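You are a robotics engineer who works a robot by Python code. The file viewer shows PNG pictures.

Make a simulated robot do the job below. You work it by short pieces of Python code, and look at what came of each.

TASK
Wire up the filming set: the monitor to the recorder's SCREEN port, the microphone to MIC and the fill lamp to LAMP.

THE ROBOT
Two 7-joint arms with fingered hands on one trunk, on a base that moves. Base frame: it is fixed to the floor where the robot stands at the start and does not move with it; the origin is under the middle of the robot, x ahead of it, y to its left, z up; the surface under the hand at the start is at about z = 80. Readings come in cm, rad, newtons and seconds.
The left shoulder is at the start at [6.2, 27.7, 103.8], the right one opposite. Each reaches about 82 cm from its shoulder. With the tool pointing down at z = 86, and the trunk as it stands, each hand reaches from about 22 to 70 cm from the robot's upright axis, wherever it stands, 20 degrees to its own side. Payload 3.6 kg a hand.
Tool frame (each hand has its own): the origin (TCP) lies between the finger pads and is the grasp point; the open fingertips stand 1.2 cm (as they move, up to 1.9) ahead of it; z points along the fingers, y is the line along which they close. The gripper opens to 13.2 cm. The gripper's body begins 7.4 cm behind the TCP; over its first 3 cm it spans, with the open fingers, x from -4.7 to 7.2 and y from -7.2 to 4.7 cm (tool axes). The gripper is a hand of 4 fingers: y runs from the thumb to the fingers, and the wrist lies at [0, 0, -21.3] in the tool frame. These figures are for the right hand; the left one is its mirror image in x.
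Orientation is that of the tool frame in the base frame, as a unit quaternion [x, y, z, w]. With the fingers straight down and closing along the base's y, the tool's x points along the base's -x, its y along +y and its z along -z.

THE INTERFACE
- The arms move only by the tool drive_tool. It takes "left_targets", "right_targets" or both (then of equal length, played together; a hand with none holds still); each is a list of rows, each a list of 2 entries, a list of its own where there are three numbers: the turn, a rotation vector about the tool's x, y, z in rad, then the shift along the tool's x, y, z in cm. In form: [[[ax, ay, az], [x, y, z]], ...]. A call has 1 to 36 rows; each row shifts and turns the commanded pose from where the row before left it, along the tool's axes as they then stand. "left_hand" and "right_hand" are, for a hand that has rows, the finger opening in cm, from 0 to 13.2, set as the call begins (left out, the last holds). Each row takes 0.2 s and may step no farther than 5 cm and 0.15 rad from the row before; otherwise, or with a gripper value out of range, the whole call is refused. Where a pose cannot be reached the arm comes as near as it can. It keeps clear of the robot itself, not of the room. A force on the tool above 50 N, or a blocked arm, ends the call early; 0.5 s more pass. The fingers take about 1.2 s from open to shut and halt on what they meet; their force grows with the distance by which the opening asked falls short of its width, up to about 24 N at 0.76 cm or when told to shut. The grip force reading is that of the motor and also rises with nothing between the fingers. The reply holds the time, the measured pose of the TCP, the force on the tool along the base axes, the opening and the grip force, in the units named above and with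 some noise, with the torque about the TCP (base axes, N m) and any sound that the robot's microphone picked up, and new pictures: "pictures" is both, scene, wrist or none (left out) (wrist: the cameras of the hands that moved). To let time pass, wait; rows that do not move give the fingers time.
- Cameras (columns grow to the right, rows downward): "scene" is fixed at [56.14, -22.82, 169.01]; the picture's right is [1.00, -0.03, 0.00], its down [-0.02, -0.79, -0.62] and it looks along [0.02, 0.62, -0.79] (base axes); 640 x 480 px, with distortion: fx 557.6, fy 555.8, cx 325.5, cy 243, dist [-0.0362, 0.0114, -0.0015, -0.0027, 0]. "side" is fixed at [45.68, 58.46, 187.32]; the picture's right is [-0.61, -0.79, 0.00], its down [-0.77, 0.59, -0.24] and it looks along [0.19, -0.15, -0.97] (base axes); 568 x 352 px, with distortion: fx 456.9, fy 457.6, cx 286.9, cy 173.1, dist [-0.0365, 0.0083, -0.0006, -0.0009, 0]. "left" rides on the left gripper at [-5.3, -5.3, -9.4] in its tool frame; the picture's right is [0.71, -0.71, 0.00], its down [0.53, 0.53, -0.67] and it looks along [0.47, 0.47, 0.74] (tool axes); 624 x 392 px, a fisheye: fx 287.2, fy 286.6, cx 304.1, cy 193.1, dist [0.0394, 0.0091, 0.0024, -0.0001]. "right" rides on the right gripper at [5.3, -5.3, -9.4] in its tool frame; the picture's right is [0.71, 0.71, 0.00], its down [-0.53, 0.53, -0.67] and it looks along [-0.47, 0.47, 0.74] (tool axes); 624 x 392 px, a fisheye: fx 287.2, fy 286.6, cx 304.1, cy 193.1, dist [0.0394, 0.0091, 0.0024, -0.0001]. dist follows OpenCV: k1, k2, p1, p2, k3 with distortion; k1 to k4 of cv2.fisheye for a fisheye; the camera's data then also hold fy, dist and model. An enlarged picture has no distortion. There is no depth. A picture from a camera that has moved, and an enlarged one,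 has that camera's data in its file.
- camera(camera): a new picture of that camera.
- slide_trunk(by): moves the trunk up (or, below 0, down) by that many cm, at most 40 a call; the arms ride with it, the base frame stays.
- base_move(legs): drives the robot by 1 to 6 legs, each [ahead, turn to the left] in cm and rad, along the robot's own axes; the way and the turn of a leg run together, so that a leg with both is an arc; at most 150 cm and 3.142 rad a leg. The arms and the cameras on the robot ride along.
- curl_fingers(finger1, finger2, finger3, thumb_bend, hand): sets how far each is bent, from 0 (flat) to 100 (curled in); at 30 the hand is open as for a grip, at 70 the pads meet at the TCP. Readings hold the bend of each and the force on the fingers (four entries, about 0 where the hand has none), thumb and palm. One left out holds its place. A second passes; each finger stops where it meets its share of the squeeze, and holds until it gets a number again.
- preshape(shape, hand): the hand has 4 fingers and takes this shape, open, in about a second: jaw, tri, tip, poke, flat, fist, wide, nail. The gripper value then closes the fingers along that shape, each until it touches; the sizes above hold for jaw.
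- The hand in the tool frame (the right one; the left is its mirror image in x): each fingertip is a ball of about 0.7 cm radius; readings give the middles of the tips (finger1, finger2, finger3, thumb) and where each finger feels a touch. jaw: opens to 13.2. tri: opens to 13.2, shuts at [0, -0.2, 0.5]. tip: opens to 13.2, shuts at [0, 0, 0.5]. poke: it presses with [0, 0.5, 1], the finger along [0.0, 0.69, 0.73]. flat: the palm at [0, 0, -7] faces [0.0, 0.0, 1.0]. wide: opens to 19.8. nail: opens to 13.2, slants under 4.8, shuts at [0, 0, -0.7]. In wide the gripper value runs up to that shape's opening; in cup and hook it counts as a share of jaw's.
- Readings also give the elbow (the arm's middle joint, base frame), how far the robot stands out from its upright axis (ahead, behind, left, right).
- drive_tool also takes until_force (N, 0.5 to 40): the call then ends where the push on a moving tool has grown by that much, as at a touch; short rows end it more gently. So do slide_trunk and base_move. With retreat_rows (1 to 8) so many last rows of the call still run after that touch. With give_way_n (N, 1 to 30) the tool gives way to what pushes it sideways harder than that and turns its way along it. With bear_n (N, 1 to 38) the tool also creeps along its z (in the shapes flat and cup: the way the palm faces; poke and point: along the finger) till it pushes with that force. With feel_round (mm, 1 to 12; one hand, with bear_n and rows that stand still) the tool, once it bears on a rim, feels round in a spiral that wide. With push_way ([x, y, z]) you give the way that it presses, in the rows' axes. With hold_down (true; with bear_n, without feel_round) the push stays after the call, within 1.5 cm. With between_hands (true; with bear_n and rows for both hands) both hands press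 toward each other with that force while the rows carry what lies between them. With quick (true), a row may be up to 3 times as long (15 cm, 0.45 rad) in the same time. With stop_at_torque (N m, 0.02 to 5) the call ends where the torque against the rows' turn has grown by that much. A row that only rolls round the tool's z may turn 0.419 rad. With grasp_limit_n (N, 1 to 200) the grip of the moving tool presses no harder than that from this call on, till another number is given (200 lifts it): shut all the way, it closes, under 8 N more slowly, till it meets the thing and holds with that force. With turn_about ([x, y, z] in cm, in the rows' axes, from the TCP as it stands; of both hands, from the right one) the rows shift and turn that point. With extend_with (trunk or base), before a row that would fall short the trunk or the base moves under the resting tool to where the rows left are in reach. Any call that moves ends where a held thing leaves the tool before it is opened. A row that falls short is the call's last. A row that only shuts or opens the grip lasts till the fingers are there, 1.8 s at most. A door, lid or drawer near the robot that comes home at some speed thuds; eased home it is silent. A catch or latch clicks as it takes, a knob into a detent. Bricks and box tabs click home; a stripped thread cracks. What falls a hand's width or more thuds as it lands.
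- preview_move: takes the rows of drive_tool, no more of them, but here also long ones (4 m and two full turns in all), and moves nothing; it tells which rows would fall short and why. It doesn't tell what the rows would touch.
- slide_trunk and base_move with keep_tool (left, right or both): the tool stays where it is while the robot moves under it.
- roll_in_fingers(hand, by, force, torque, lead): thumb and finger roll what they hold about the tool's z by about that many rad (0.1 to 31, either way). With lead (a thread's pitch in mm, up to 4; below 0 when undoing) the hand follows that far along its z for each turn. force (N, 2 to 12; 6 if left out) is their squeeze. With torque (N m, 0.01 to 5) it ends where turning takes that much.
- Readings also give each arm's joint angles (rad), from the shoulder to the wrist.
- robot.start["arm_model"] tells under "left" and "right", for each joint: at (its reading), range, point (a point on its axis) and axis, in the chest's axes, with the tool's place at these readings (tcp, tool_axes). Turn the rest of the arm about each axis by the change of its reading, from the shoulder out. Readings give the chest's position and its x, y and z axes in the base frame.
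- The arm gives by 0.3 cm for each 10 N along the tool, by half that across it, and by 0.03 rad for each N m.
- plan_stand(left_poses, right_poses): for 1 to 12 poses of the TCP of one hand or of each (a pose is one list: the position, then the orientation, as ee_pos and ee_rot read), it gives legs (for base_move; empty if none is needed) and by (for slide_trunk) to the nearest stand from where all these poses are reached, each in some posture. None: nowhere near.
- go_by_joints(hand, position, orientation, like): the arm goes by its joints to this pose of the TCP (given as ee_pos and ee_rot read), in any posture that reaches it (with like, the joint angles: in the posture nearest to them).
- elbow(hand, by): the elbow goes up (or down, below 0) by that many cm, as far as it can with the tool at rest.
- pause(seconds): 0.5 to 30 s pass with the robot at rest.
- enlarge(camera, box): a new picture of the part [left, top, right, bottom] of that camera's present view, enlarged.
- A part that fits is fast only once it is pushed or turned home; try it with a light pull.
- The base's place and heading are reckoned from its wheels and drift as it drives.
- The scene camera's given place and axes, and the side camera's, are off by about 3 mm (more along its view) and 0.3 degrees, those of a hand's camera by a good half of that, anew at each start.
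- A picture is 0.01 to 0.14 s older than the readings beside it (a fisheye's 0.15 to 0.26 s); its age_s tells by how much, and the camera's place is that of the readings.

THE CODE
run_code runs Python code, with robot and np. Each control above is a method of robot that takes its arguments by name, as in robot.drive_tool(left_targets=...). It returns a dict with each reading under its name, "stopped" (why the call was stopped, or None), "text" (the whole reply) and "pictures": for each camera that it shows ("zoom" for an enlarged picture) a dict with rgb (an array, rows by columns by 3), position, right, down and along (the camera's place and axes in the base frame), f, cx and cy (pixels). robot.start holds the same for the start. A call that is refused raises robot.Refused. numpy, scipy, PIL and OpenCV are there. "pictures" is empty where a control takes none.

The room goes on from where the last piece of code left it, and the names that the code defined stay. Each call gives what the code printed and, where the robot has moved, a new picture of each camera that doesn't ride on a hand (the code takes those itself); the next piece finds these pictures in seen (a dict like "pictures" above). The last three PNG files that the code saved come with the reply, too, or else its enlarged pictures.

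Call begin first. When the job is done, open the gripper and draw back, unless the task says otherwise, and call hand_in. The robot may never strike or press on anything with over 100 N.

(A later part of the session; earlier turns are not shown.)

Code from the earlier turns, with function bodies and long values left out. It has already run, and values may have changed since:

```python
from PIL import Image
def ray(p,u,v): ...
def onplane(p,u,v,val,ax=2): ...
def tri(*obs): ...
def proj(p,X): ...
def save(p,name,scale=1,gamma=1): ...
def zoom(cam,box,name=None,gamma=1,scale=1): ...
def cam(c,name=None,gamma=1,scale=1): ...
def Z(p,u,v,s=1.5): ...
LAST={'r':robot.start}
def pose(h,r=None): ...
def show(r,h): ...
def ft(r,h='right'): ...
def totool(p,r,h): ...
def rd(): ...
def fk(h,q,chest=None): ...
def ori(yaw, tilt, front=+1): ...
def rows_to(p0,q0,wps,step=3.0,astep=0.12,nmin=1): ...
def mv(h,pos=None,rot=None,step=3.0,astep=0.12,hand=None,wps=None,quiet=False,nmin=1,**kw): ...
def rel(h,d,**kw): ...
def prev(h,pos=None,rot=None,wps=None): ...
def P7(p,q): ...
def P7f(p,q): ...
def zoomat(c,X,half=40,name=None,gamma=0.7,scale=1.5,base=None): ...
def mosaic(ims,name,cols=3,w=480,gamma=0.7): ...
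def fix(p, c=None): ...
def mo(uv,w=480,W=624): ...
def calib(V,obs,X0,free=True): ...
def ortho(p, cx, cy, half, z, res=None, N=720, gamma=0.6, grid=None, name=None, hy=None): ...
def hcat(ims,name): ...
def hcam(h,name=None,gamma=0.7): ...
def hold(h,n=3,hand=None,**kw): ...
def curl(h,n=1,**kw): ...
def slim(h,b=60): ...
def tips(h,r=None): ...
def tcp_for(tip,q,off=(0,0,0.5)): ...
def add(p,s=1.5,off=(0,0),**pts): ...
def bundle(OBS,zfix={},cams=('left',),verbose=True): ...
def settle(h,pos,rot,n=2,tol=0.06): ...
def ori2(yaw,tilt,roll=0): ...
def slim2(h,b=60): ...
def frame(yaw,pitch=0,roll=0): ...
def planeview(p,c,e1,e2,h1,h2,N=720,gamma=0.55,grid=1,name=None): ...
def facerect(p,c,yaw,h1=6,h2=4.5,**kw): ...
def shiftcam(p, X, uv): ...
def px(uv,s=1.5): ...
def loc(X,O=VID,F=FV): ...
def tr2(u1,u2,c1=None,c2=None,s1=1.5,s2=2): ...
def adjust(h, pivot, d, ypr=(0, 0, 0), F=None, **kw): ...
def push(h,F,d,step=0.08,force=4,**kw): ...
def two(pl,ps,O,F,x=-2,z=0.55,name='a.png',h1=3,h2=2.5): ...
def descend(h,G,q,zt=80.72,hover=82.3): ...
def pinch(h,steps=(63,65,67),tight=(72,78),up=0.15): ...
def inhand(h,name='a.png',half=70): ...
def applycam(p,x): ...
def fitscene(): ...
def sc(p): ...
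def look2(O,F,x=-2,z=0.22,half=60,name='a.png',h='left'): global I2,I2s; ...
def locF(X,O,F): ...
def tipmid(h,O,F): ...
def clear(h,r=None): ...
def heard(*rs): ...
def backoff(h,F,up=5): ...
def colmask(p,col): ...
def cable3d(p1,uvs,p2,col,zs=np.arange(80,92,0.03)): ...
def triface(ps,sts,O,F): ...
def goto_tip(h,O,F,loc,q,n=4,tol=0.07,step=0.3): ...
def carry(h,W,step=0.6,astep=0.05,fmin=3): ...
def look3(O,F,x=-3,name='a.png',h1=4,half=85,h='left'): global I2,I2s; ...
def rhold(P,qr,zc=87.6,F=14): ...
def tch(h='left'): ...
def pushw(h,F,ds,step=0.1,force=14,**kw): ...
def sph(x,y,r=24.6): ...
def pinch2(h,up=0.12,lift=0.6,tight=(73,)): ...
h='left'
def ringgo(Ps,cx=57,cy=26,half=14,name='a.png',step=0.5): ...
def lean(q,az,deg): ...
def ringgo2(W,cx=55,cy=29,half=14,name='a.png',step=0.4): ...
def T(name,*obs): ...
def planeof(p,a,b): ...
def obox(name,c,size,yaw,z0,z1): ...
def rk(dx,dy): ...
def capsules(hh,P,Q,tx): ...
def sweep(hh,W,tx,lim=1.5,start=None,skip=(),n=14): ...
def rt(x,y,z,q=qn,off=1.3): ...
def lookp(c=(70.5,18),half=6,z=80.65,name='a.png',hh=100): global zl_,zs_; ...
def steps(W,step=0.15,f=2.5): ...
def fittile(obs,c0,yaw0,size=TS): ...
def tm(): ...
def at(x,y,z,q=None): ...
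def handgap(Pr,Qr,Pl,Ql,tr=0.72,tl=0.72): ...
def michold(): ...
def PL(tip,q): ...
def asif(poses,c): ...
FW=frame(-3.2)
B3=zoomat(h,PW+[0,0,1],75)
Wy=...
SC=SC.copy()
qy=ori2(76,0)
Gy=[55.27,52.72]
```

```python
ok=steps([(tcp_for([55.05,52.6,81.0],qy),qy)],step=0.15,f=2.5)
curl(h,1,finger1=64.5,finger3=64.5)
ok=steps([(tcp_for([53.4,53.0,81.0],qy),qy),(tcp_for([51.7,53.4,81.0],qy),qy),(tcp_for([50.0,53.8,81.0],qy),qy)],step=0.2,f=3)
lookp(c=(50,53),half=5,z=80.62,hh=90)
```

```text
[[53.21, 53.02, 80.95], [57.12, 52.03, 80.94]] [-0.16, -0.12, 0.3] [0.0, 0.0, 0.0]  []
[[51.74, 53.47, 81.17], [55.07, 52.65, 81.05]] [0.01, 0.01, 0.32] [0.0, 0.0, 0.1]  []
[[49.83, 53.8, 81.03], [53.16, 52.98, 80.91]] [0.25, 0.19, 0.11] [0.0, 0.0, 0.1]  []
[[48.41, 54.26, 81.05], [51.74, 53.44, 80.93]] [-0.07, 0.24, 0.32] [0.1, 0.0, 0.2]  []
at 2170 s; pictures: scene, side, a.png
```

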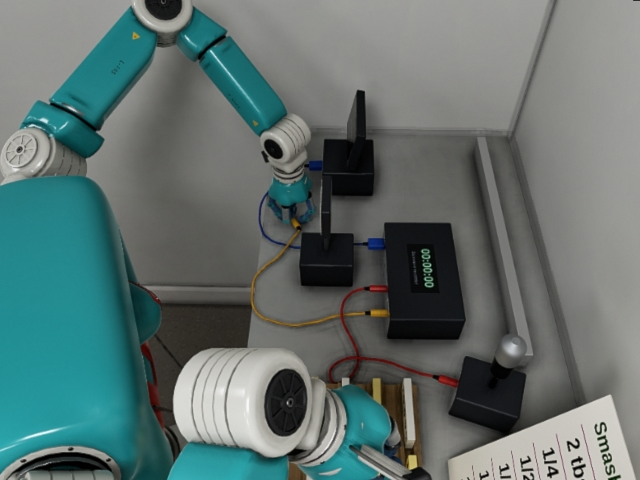

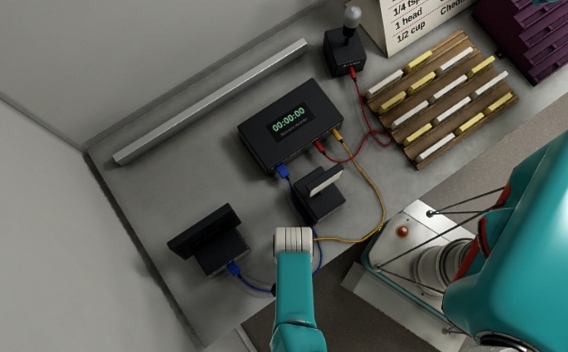

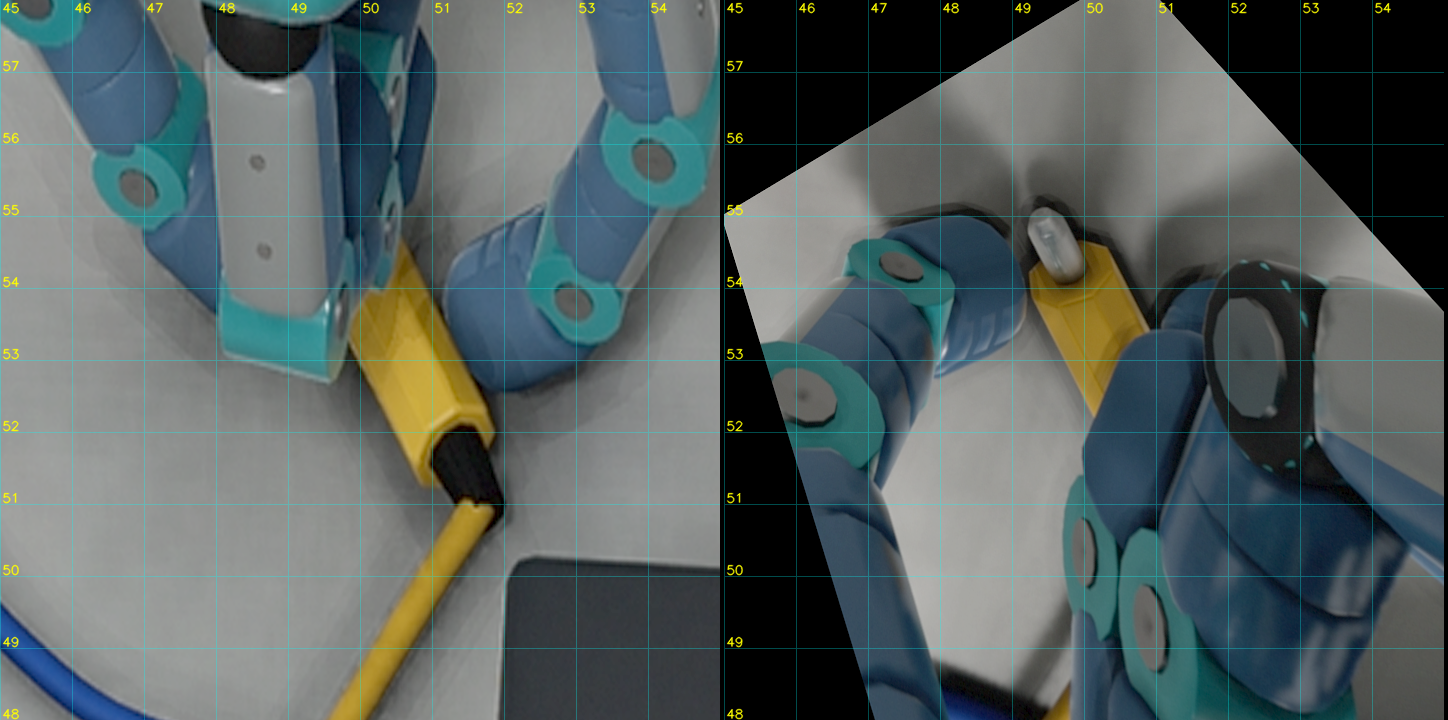

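```python
q9=ori2(88,0)
Wq=[(tcp_for([50,53.8,82.8],qy),qy),(tcp_for([51.3,51.5,82.8],q9),q9),(tcp_for([51.3,51.5,81.0],q9),q9),(tcp_for([49.6,51.6,81.0],q9),q9),(tcp_for([48.2,51.7,81.0],q9),q9)]
sweep(h,Wq,1.7,lim=2.5);prev(h,wps=Wq)
ok=steps(Wq[:2],step=0.3,f=3)
lookp(c=(50,53),half=5,z=80.62,hh=90,name='b.png')
```

```text
sweep ['w1:f2-lampbase 1.54', 'w2:f2-lampbase 1.54', 'w2:wrist-lamphead 2.35', 'w3:f2-lampbase 1.54', 'w3:wrist-lamphead 2.35']
every row is in reach
left fingertips at the last pose, as now bent (base frame): [[46.4, 51.8, 81.1], [48.2, 52.3, 83.8], [49.8, 51.7, 81.1], [48.1, 49.3, 85.4]]
[[48.2, 54.1, 83.08], [51.53, 53.28, 82.96]] [0.2, -0.21, 0.02] [0.1, 0.1, 0.0]  []
[[49.49, 51.64, 82.66], [52.92, 51.52, 82.54]] [0.01, -0.2, -0.28] [0.0, 0.0, 0.0]  []
at 2175 s; pictures: scene, side, b.png
```

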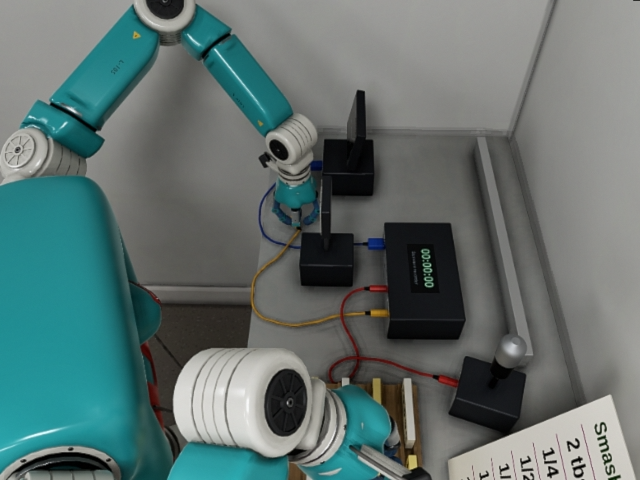

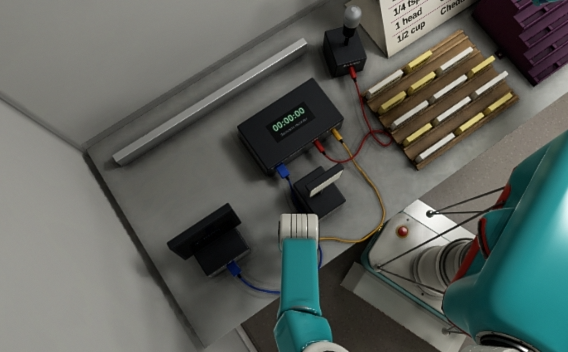

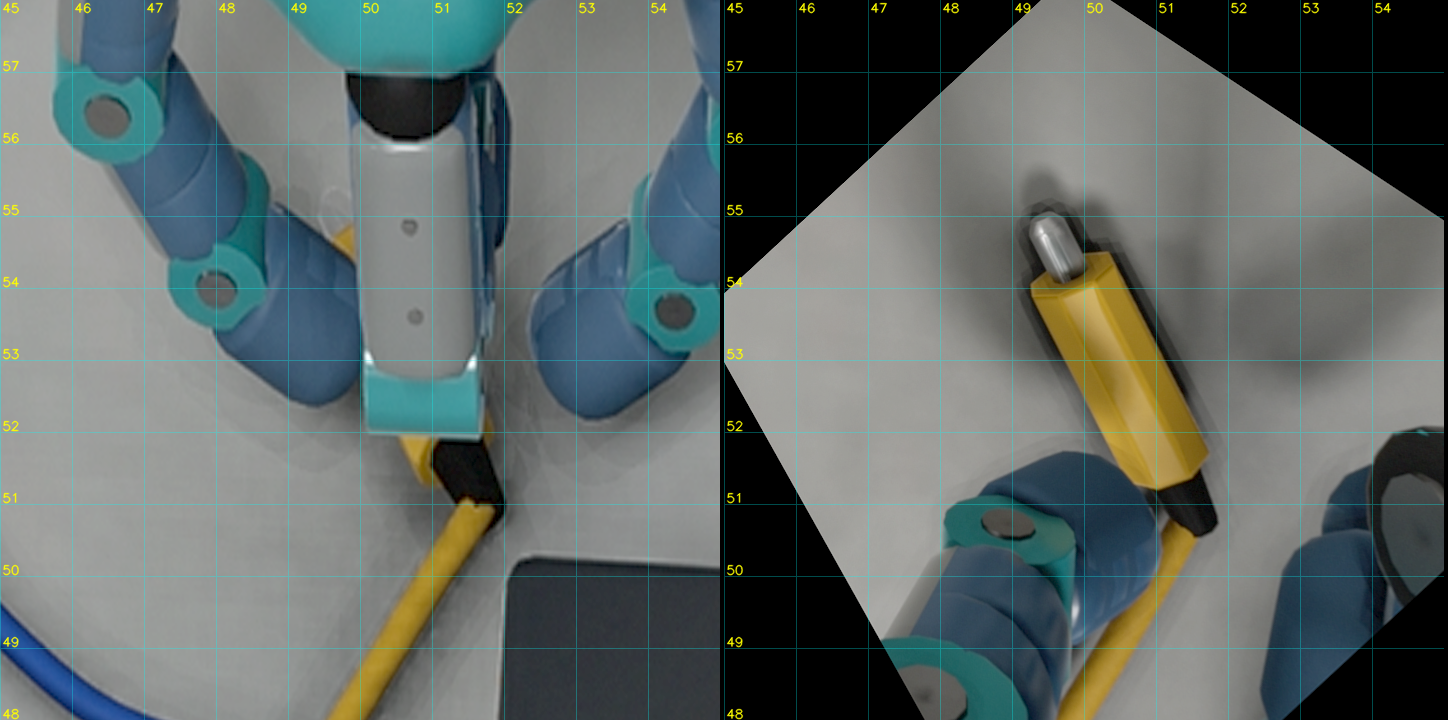

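```python
q9=ori2(95,0);C0=[50.5,52.85]
Wq=[(tcp_for([*C0,82.7],q9),q9),(tcp_for([*C0,81.0],q9),q9)]
Wr=[(tcp_for([50.5-0.1*i,52.85-0.05*i,81.0],ori2(y,0)),ori2(y,0)) for i,y in enumerate((75,55,40,25))]
sweep(h,Wq+Wr,1.7,lim=2.5);r=prev(h,wps=Wq+Wr)
if 'every row' in r['text']:
    settle(h,*Wq[0]);ok=steps(Wq[1:],step=0.15,f=2.5)
    curl(h,1,finger1=66,finger3=66);ft(LAST['r'],h)
    ok=steps(Wr,step=0.15,f=3)
    lookp(c=(50,53),half=5,z=80.62,hh=90)
```

```text
sweep ['w0:f2-lampbase 1.64']
every row is in reach
left fingertips at the last pose, as now bent (base frame): [[49.5, 54.3, 81.1], [50.8, 53.0, 83.8], [51.0, 51.3, 81.1], [48.1, 51.8, 85.4]]
t=2177.6 left pos [50.53 52.93 83.14] z [-0.002 -0.004 -1.   ] y [ 0.09  -0.996  0.004] F [-0.9, 0.1, 0.1] w 3.7 g 0.0 elb [30.51, 64.37, 122.32] stop None
[[48.89, 52.5, 80.89], [52.3, 52.82, 80.77]] [0.71, 0.04, 0.24] [0.0, 0.0, 0.1]  []
fingers [[-1.4, 0.0, 0.52], [-0.02, -0.61, -2.25], [1.46, 0.05, 0.49], [-0.01, 2.41, -3.8]] [66.0, 87.0, 66.0, 100.0] 3.64 [0.1, 0.0, 0.4, 0.1, 0.0, 0.0] 0.6
[[49.0, 53.25, 81.1], [51.61, 52.59, 81.13]] [-0.04, -0.08, 0.08] [0.2, 0.0, 0.2]  []
[[49.34, 53.56, 80.79], [51.57, 52.05, 80.84]] [-0.12, -0.13, 0.05] [0.0, 0.0, 0.1]  []
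[[49.44, 53.68, 81.01], [51.18, 51.63, 81.04]] [-0.26, 0.21, -0.11] [0.2, 0.1, 0.2]  []
[[49.52, 54.13, 81.1], [50.64, 51.61, 81.13]] [-0.07, 0.0, 0.09] [0.0, 0.0, 0.3]  []
at 2194 s; pictures: scene, side, a.png
```

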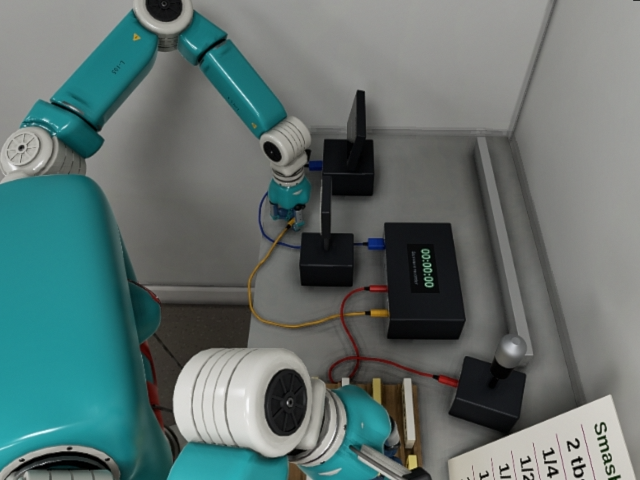

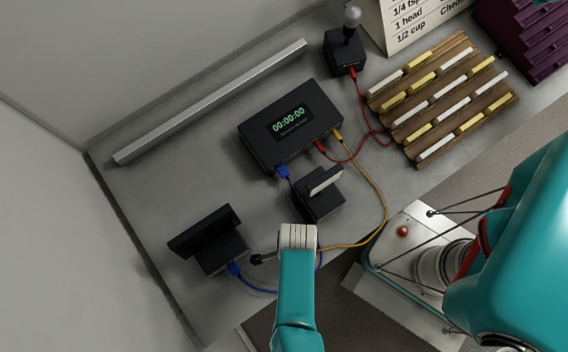

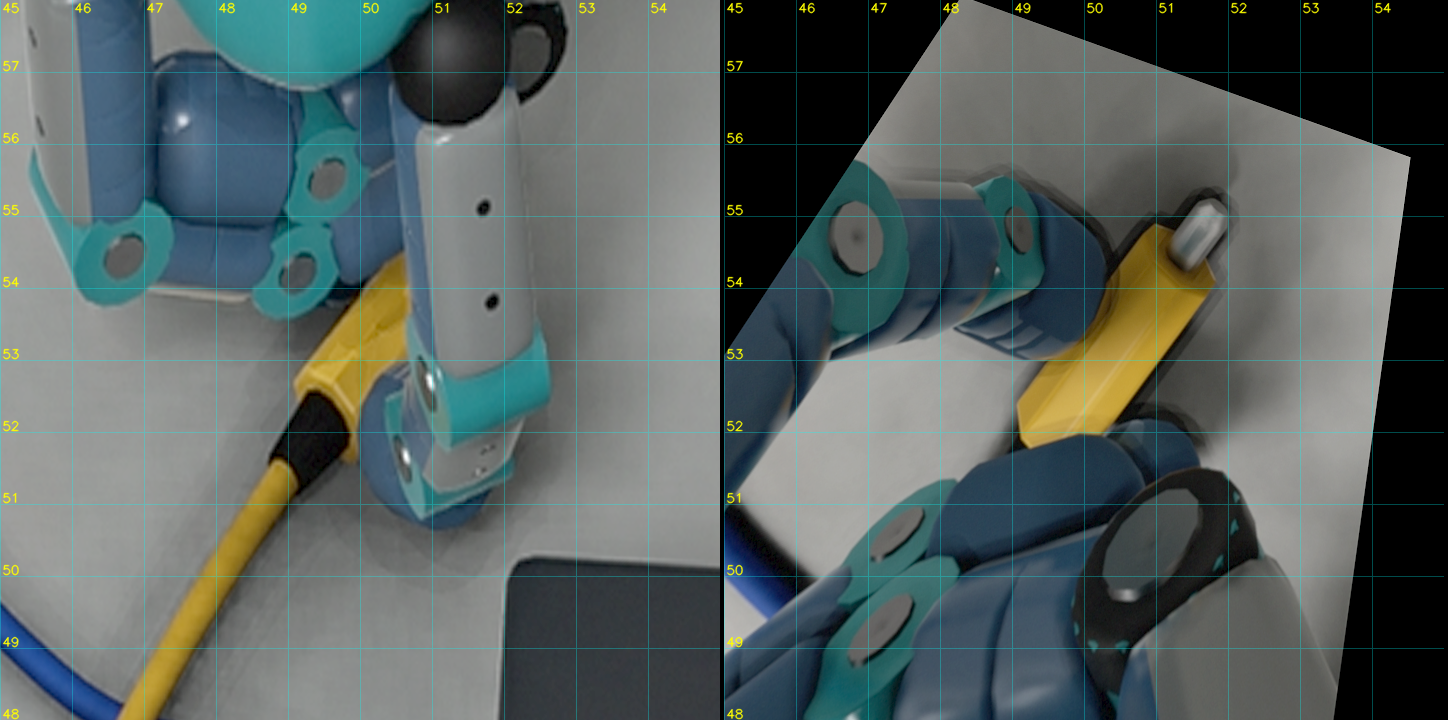

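```python
curl(h,1,finger1=63,finger3=63)
qy=ori2(53,16);Gy=[50.33,53.14]
Wq=[(tcp_for([50.2,52.9,82.6],ori2(28,0)),ori2(28,0)),(tcp_for([*Gy,82.6],qy),qy)]
sweep(h,Wq+[(tcp_for([*Gy,80.85],qy),qy)],1.85,lim=2.5)
ok=steps(Wq,step=0.3,f=3);settle(h,*Wq[1]);clear(h)
lookp(c=(50,53),half=5,z=80.62,hh=90)
```

```text
sweep []
[[49.35, 54.51, 82.74], [50.97, 51.37, 82.64]] [-0.1, -0.13, 0.08] [0.0, 0.0, 0.0]  []
[[48.99, 54.19, 82.58], [51.79, 52.04, 82.47]] [-0.38, -0.02, 0.19] [0.1, 0.1, 0.0]  []
t=2203.7 left pos [50.2  53.13 83.2 ] z [ 0.169  0.221 -0.96 ] y [-0.574 -0.77  -0.279] F [0.3, -0.3, 0.2] w 3.77 g 0.0 elb [30.98, 63.65, 122.62] stop None
   clear ['wrist-lamp head:4.9', 'hand-lamp head:5.3', 'hand-lamp base:3.9']
at 2204 s; pictures: scene, side, a.png
```

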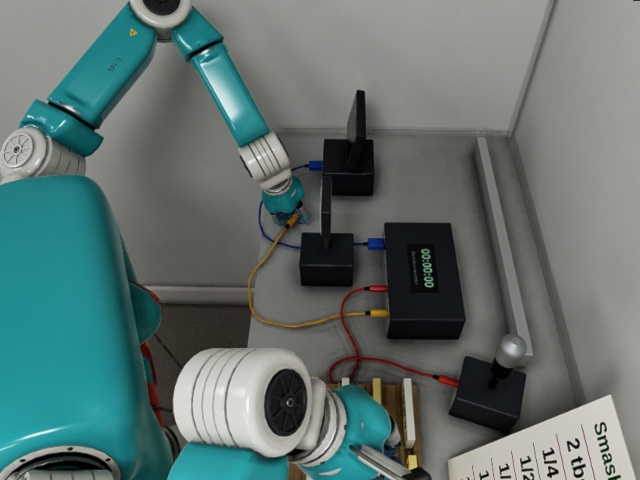

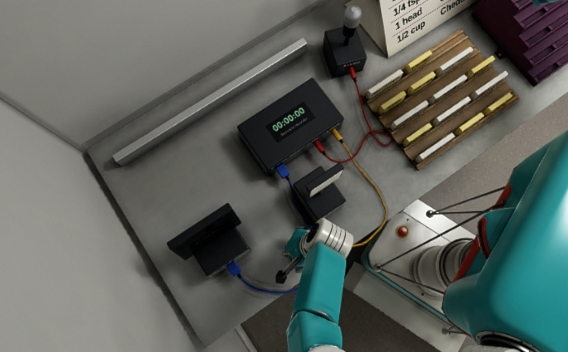

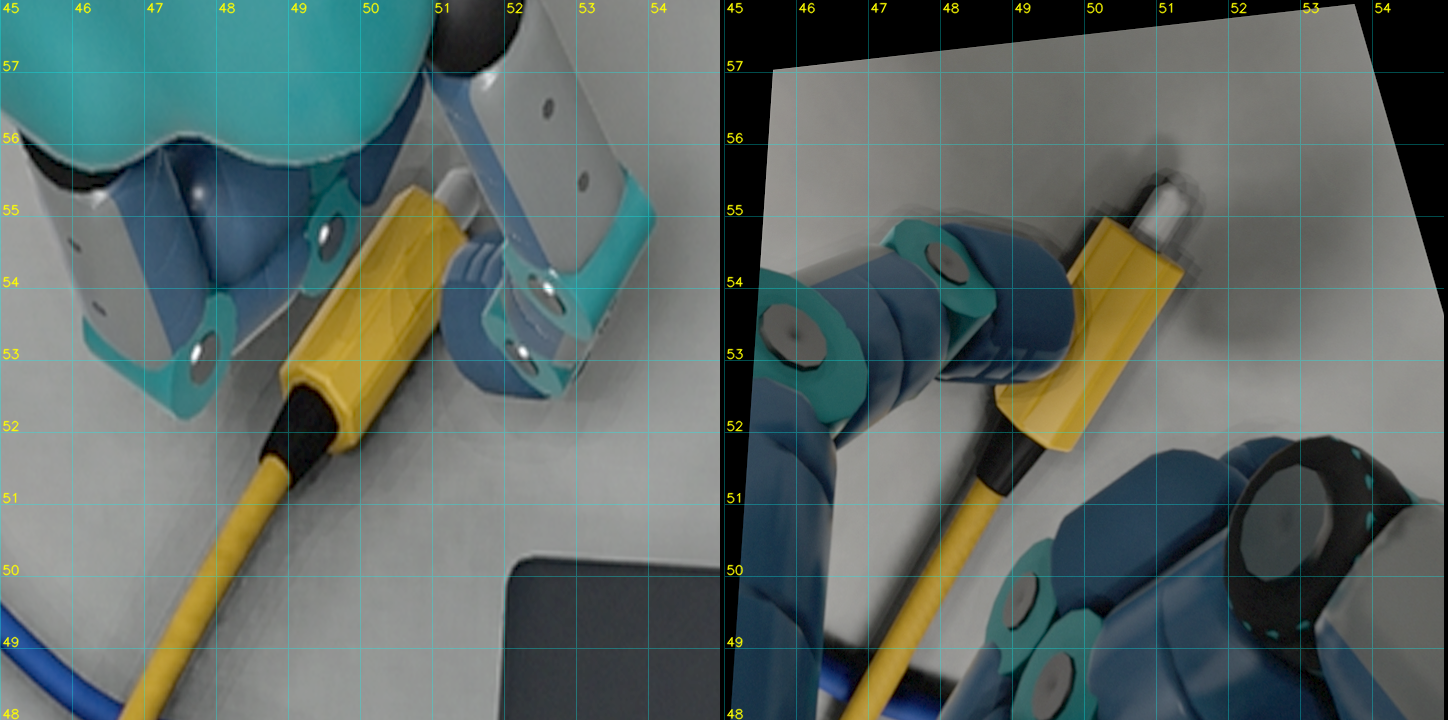

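```python
qy=ori2(58,16);Gy=[50.0,53.22]
curl(h,1,finger1=64,finger3=64)
settle(h,tcp_for([*Gy,82.0],qy),qy,n=3)
r=mv(h,tcp_for([*Gy,80.8],qy),qy,step=0.12,until_force=2,quiet=True);rd();show(LAST['r'],h);print(tips(h)[[0,2]],tch(h))
hold(h,1,grasp_limit_n=12)
for b in (65.5,66.5,67.3,68):
    r=curl(h,1,finger1=b,finger3=b);print(b,r[h+'_fingertips'][0],r[h+'_fingertips'][2],r[h+'_finger forces'][:3],r[h+'_contact_force'],tch(h))
rd();print(tips(h)[[0,2]])
inhand(h,'a.png',90)
```

```text
t=2208.3 left pos [49.87 53.02 82.48] z [ 0.144  0.237 -0.961] y [-0.51  -0.815 -0.277] F [0.3, -0.1, 0.2] w 3.73 g 0.0 elb [31.89, 63.14, 122.86] stop None
t=2211.5 left pos [50.03 53.2  81.4 ] z [ 0.15   0.229 -0.962] y [-0.511 -0.815 -0.274] F [0.0, -0.1, 0.5] w 3.71 g 0.2 elb [32.05, 63.66, 121.86] stop stopped in row 11 (left hand): the force on the tool changed by as much as was asked; the commanded pose now lies on the row's line, as far along as the tool got
t=2212.0 left pos [50.02 53.19 81.45] z [ 0.15   0.229 -0.962] y [-0.511 -0.815 -0.274] F [-0.4, -0.6, 1.3] w 3.73 g 1.3 elb [32.07, 63.25, 121.86] stop None
[[48.641 54.129 80.896]
 [51.542 52.393 80.947]] ['left_touch: [[-1.52, 0.39, 1.39], -, -, -]']
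65.5 [-1.49, -0.02, 0.47] [1.41, -0.05, 0.49] [0.4, 0.1, 0.0] [-0.3, 0.4, -0.3] ['left_touch: [[-1.4, 0.36, 1.25], -, -, -]']
66.5 [-1.41, 0.05, 0.45] [1.41, -0.05, 0.49] [0.2, 0.1, 0.4] [0.5, 0.2, 1.6] ['left_touch: [-, -, [1.27, 0.41, 1.3], -]']
67.3 [-1.04, 0.0, 0.41] [1.41, -0.05, 0.49] [0.4, 0.0, 0.5] [0.6, 0.2, -1.5] ['left_touch: [[-0.53, 0.01, 0.62], -, [0.77, -0.03, 0.49], -]']
68 [-1.11, 0.04, 0.63] [1.14, 0.0, 0.66] [5.3, 0.1, 2.9] [-0.2, 0.5, 2.6] ['left_touch: [[-0.77, 0.18, 1.01], -, [0.74, 0.03, 0.63], -]']
[[49.223 53.952 80.679]
 [51.153 52.795 80.669]]
at 2219 s; pictures: scene, side, a.png
```

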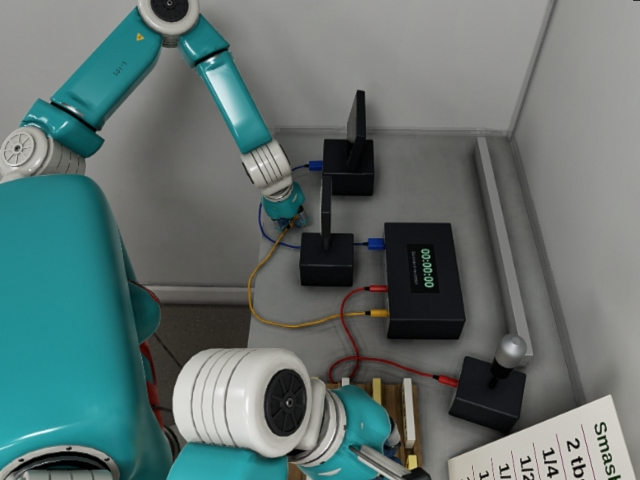

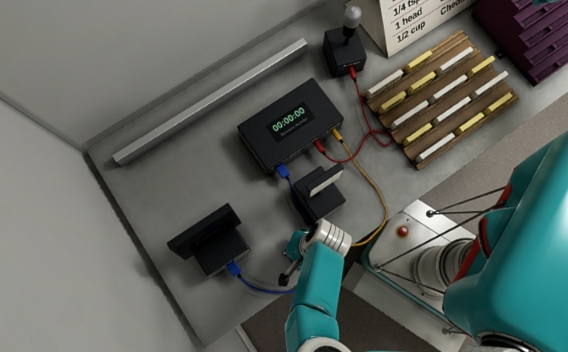

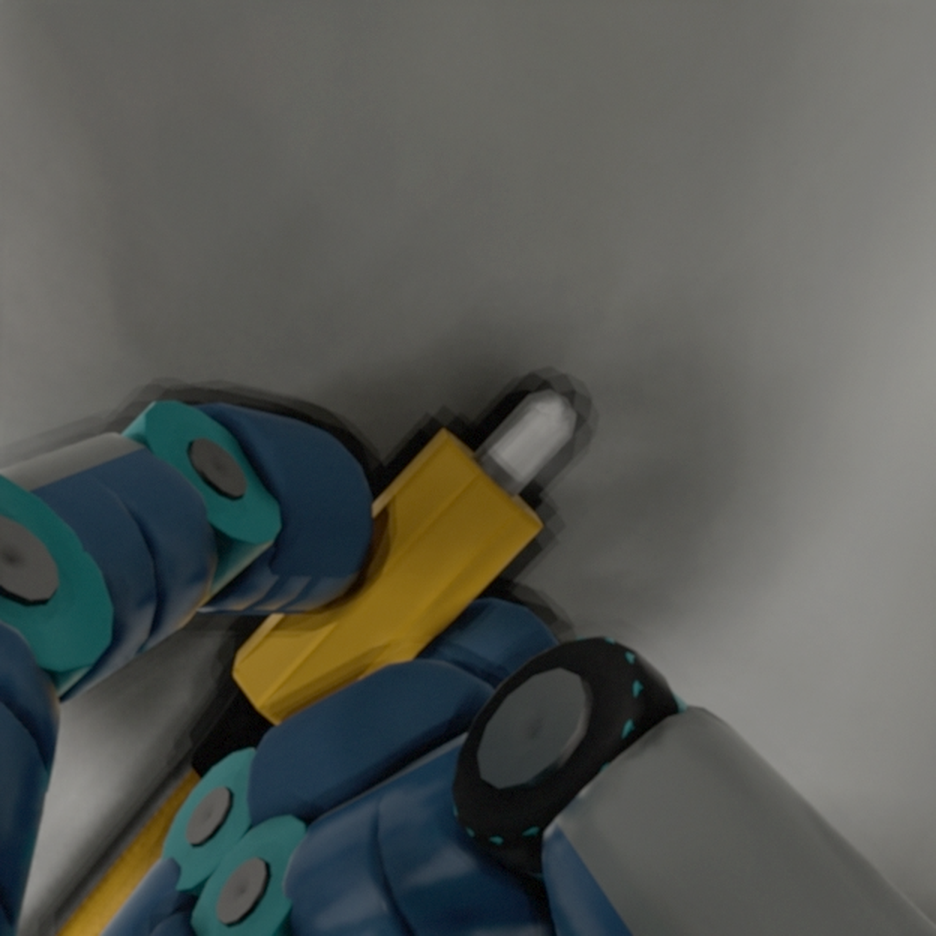

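```python
for i in range(2):
    r=rel(h,[0,0,0.3],step=0.1,nmin=2,quiet=True);rd();print(np.round(tips(h)[[0,2]],2).tolist(),LAST['r'][h+'_finger forces'][:3],LAST['r'][h+'_mean force'],tch(h))
hold(h,1,grasp_limit_n=200)
for b in (69.5,71,73):
    r=curl(h,1,finger1=b,finger3=b);print(b,r[h+'_fingertips'][0],r[h+'_fingertips'][2],r[h+'_finger forces'][:3],tch(h))
rd();inhand(h,'a.png',90)
```

```text
[[49.13, 53.99, 80.9], [51.05, 52.8, 80.9]] [3.5, 0.1, 3.3] [0.11, -0.02, -0.13] ['left_touch: [[-0.51, -0.01, 0.75], -, [0.75, -0.02, 0.74], -]']
[[49.18, 53.92, 81.49], [51.1, 52.73, 81.49]] [3.4, 0.0, 3.4] [0.29, 0.41, -0.18] ['left_touch: [[-0.59, -0.02, 0.69], -, [0.71, 0.03, 0.68], -]']
69.5 [-1.25, -0.03, 0.75] [0.76, -0.02, 0.43] [5.9, 0.0, 5.9] ['left_touch: [[-0.81, 0.01, 0.87], -, [0.35, -0.02, 0.66], -]']
71 [-1.32, 0.04, 0.81] [0.77, -0.02, 0.66] [6.2, 0.0, 6.5] ['left_touch: [[-0.9, -0.01, 0.9], -, [0.42, 0.03, 0.7], -]']
73 [-1.32, 0.04, 0.81] [0.71, -0.08, 0.41] [6.4, 0.0, 6.4] ['left_touch: [[-0.88, 0.06, 0.86], -, [0.31, 0.0, 0.69], -]']
at 2226 s; pictures: scene, side, a.png
```

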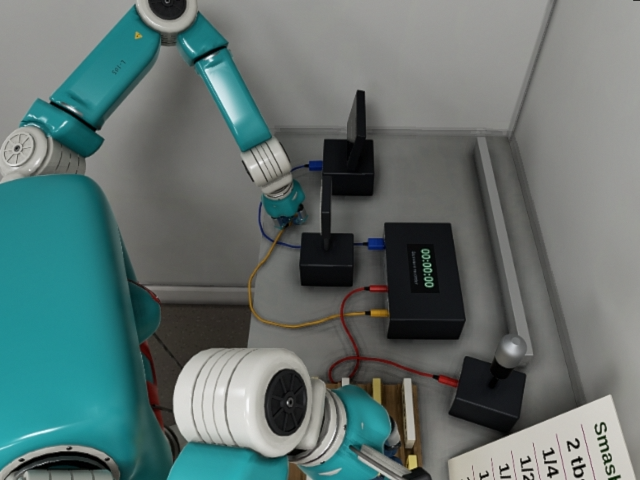

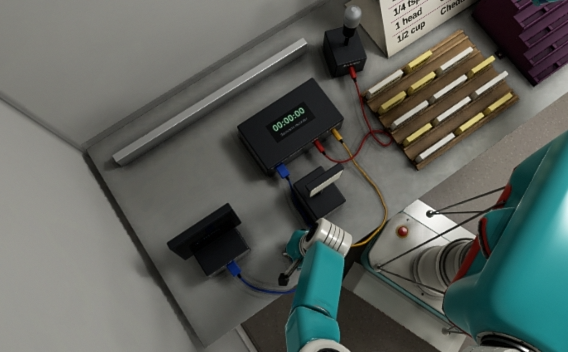

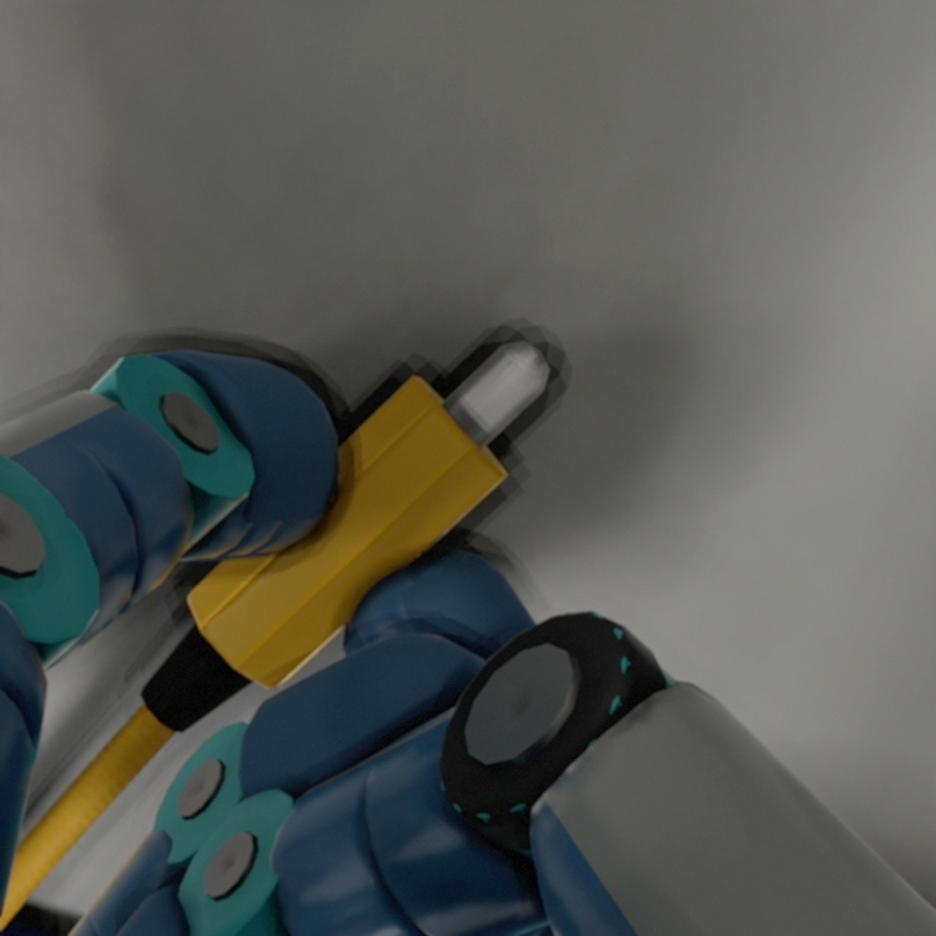

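```python
qw=ori2(-3.2,16)
PW=np.array([52.25,41.25,83.5])+FW.apply([0,-0.15,0])
Wy=[(tcp_for([49.6,52.5,83.5],qy),qy),(tcp_for([48.3,48.5,84.0],ori2(32,16)),ori2(32,16)),(tcp_for([47.7,44.5,84.0],ori2(12,16)),ori2(12,16)),(tcp_for(PW+FW.apply([-4.3,-0.25,0.35]),qw),qw)]
sweep(h,Wy,1.3,lim=2.5);r=prev(h,wps=Wy+[(tcp_for(PW+FW.apply([-1.8,-0.25,0.35]),qw),qw)])
if 'every row' in r['text']:
    ok=carry(h,Wy,step=0.35,astep=0.04);print(tch(h),LAST['r']['left_joint angles'])
    B4=zoomat(h,PW+FW.apply([-1,0,0]),80,'zl.png')
    hcat([facerect(p,PW,-3.2,h1=4.5,h2=4,grid=0.5,N=700,gamma=0.45) for p in (B3,B4)],'a.png');print(locF(fix(B4)['position'],PW,FW))
```

```text
sweep ['w1:proxR-lampbase 1.30', 'w2:midR-lampbase 2.07', 'w3:th-lampbase 2.20']
every row is in reach
left fingertips at the last pose, as now bent (base frame): [[50.7, 42.4, 83.4], [50.3, 41.0, 86.6], [50.5, 40.3, 83.7], [47.1, 41.1, 87.2]]
[49.5 52.3 83.9] [6.4, 0.1, 6.3] [-1.4, 0.06, 0.83] [0.18, 0.13, -0.01] []
   clear ['wrist-lamp head:4.8', 'hand-lamp head:5.0', 'hand-lamp base:3.8']
[48.3 48.4 84.5] [6.4, 0.0, 6.3] [-1.4, 0.06, 0.83] [0.88, 0.41, 0.04] []
   clear ['hand-lamp head:5.6', 'hand-lamp base:4.0']
[47.4 44.5 84.5] [6.5, 0.1, 6.3] [-1.4, 0.06, 0.83] [-0.08, -0.06, -0.41] []
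   clear ['hand-lamp base:4.2']
[47.7 41.1 84.4] [6.4, 0.0, 6.3] [-1.4, 0.06, 0.83] [0.16, -0.55, -0.32] []
   clear ['hand-lamp base:3.9', 'cam-lamp head:3.8']
['left_touch: [[-0.92, -0.07, 0.93], -, [0.27, 0.03, 0.65], -]'] [2.084, 0.923, -2.133, 2.334, -1.892, 0.761, 1.497]
[-1.989  4.978 11.168]
at 2238 s; pictures: scene, side, zl.png, a.png
```

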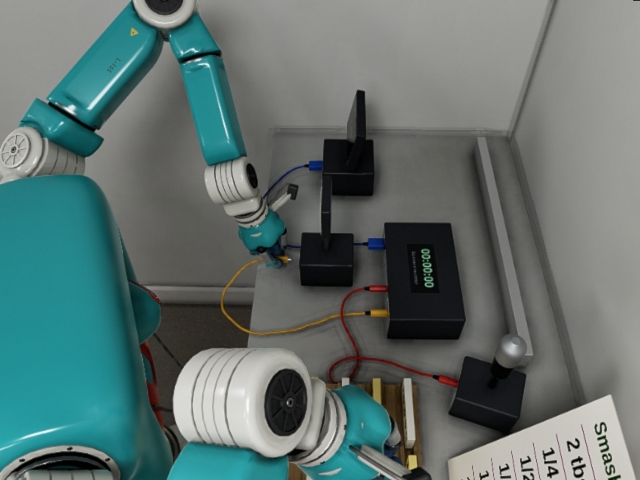

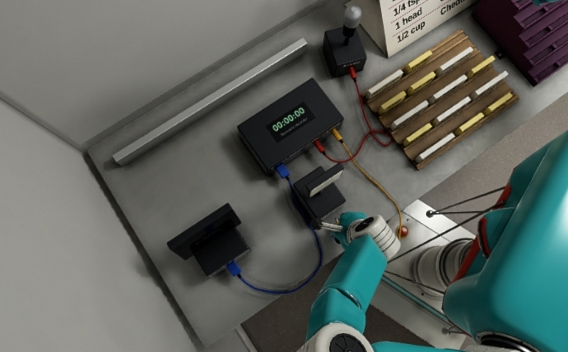

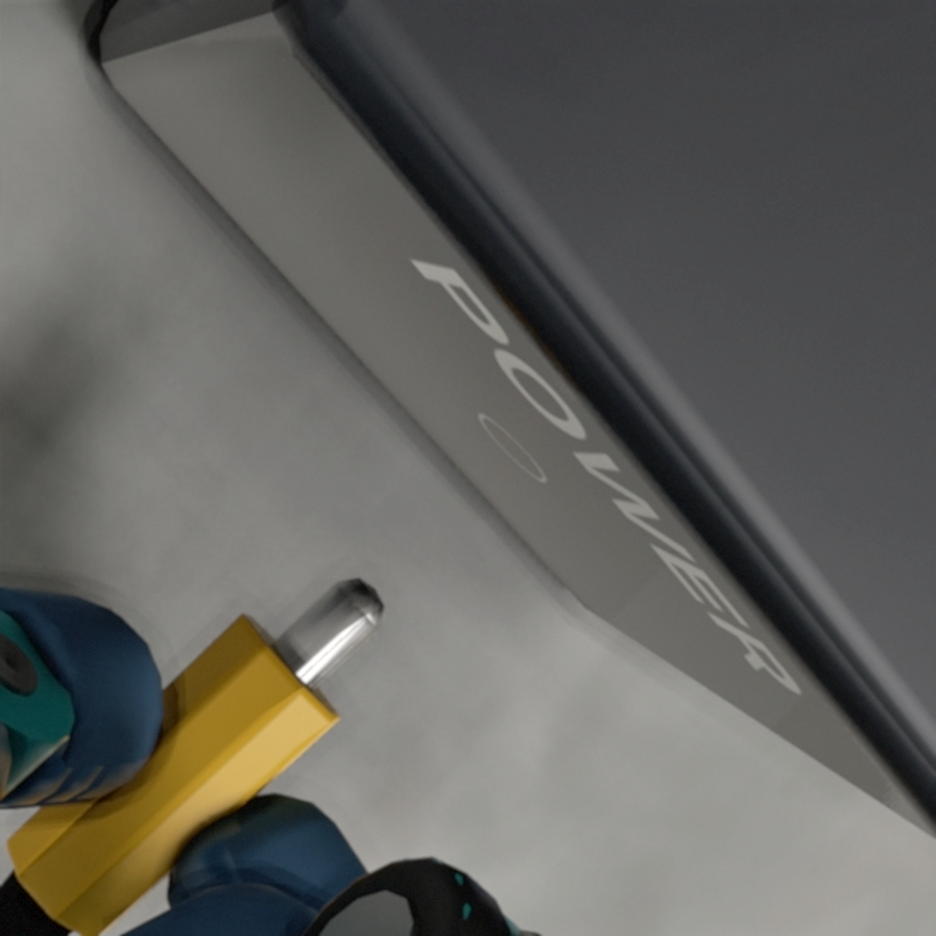

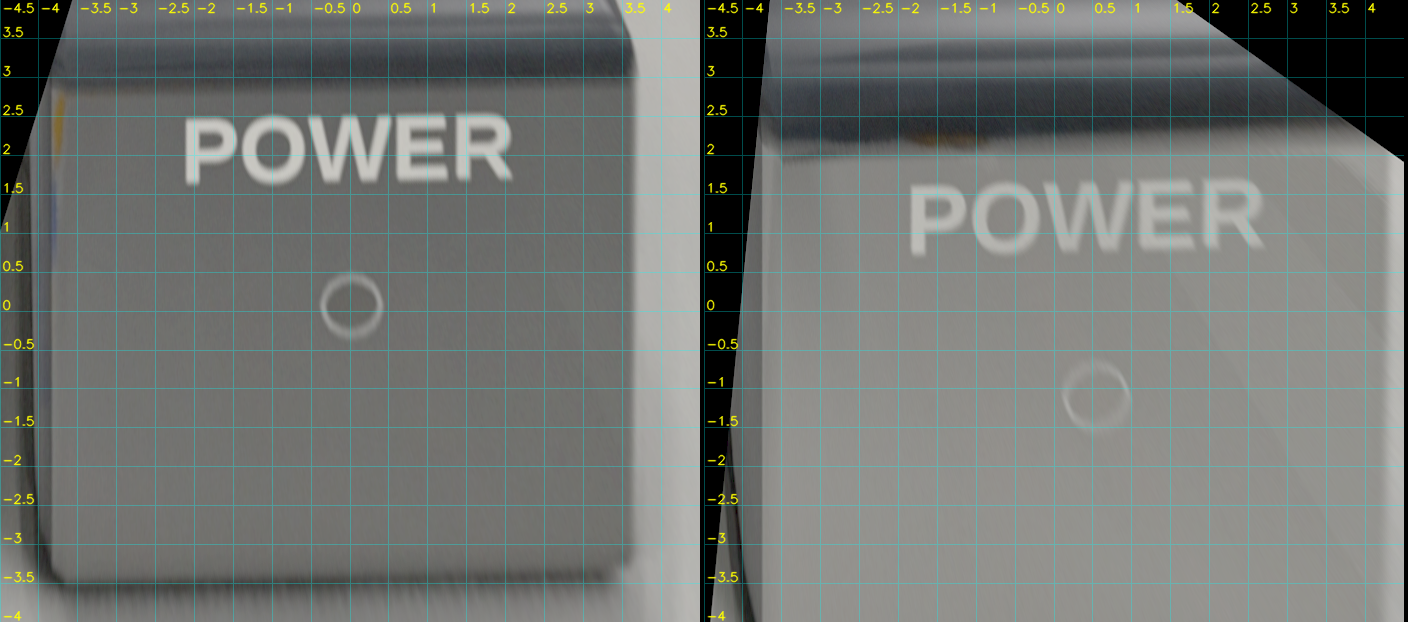

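```python
X=triface([B3,B4],[(0.03,0.06),(0.55,-1.1)],PW,FW)
PW2=PW+FW.apply([-0.16,-0.08,-0.05])
def tw(): return tipmid(h,PW2,FW)
print(tw())
r=push(h,FW,[0.9,0,0],step=0.15,force=3);print(tw())
look3(PW2,FW,x=-1.5,h1=3,half=70)
ps=sc(zoomat('scene',PW2+[2,0,2],53))
a=planeview(ps,PW2+[0,0,3.3],FW.apply([1,0,0]),FW.apply([0,1,0]),3,5,N=420,grid=0.5,gamma=0.6);Image.fromarray(a).save('b.png');print(locF(ps['position'],PW2,FW))
```

```text
local [-0.2    0.117  0.494] [0.07, 0.07] [52.048 41.228 83.994]
[-4.192  0.181  0.337]
moved [ 0.868  0.069 -0.05 ] Fstop [-0.161 -0.71  -0.3  ] F [ 0.21   0.362 -0.02 ] fing [6.4, 0.0, 6.3, 0.0, 0.0, 0.0]  []
[-3.325  0.25   0.287]
tips [-3.325  0.25   0.287]
[  6.959 -63.033  84.841]
at 2240 s; pictures: scene, side, a.png, b.png
```

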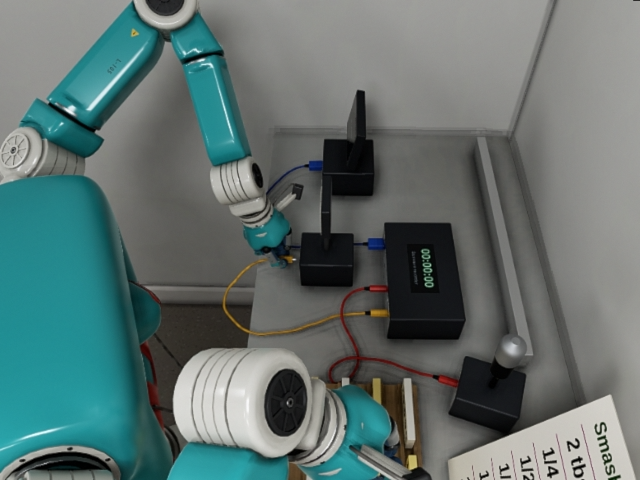

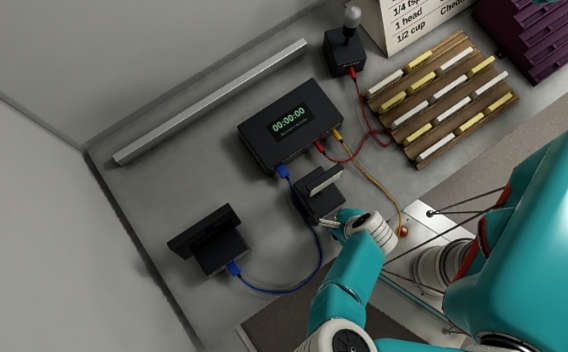

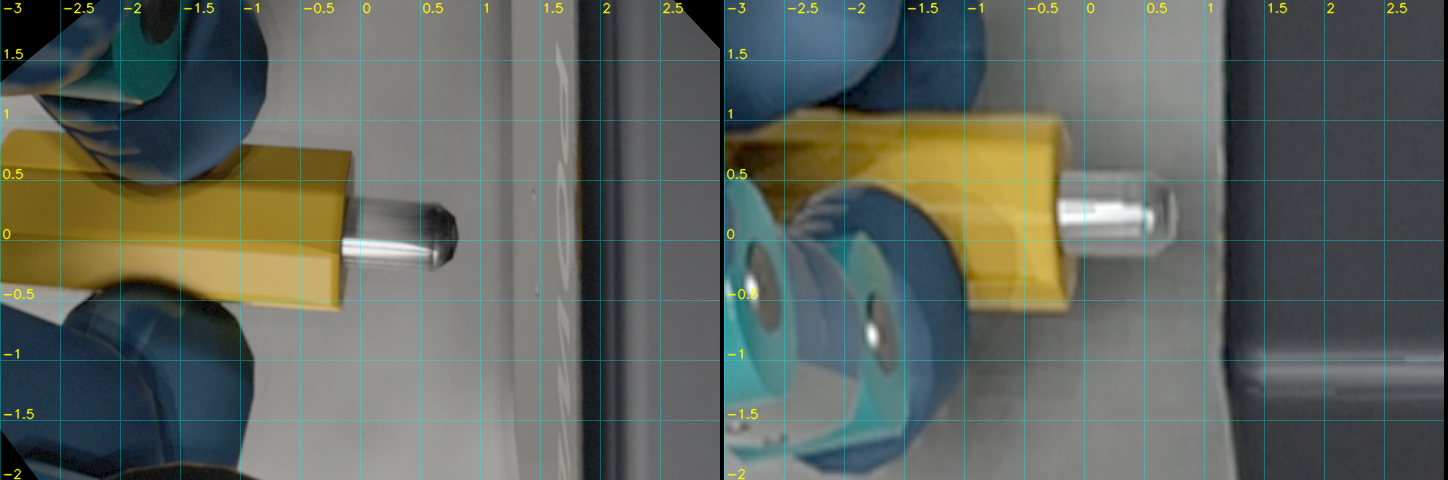

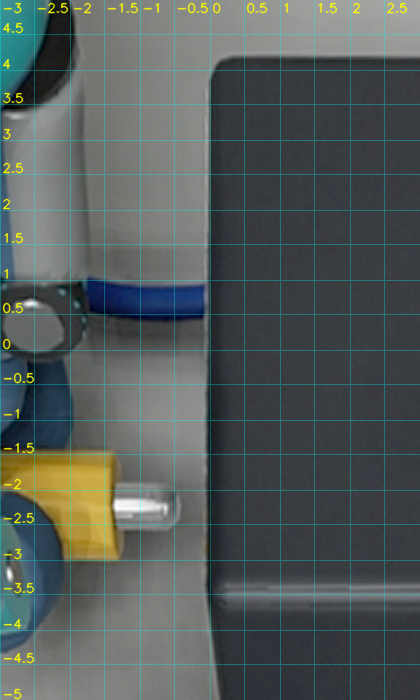

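```python
tip=PW2+FW.apply([-0.7,0,0])
r=adjust(h,tip,[0.35,0.01,0.18],ypr=(2.7,-1.8,0),F=FW);print(tw())
look3(PW2,FW,x=-1.5,h1=3,half=70)
```

```text
err [ 0.108 -0.132  0.092] [-0.062  0.49  -0.249] F [-0.002  0.391  0.14 ] None
[-2.869  0.003  0.64 ]
tips [-2.869  0.003  0.64 ]
at 2242 s; pictures: scene, side, a.png
```

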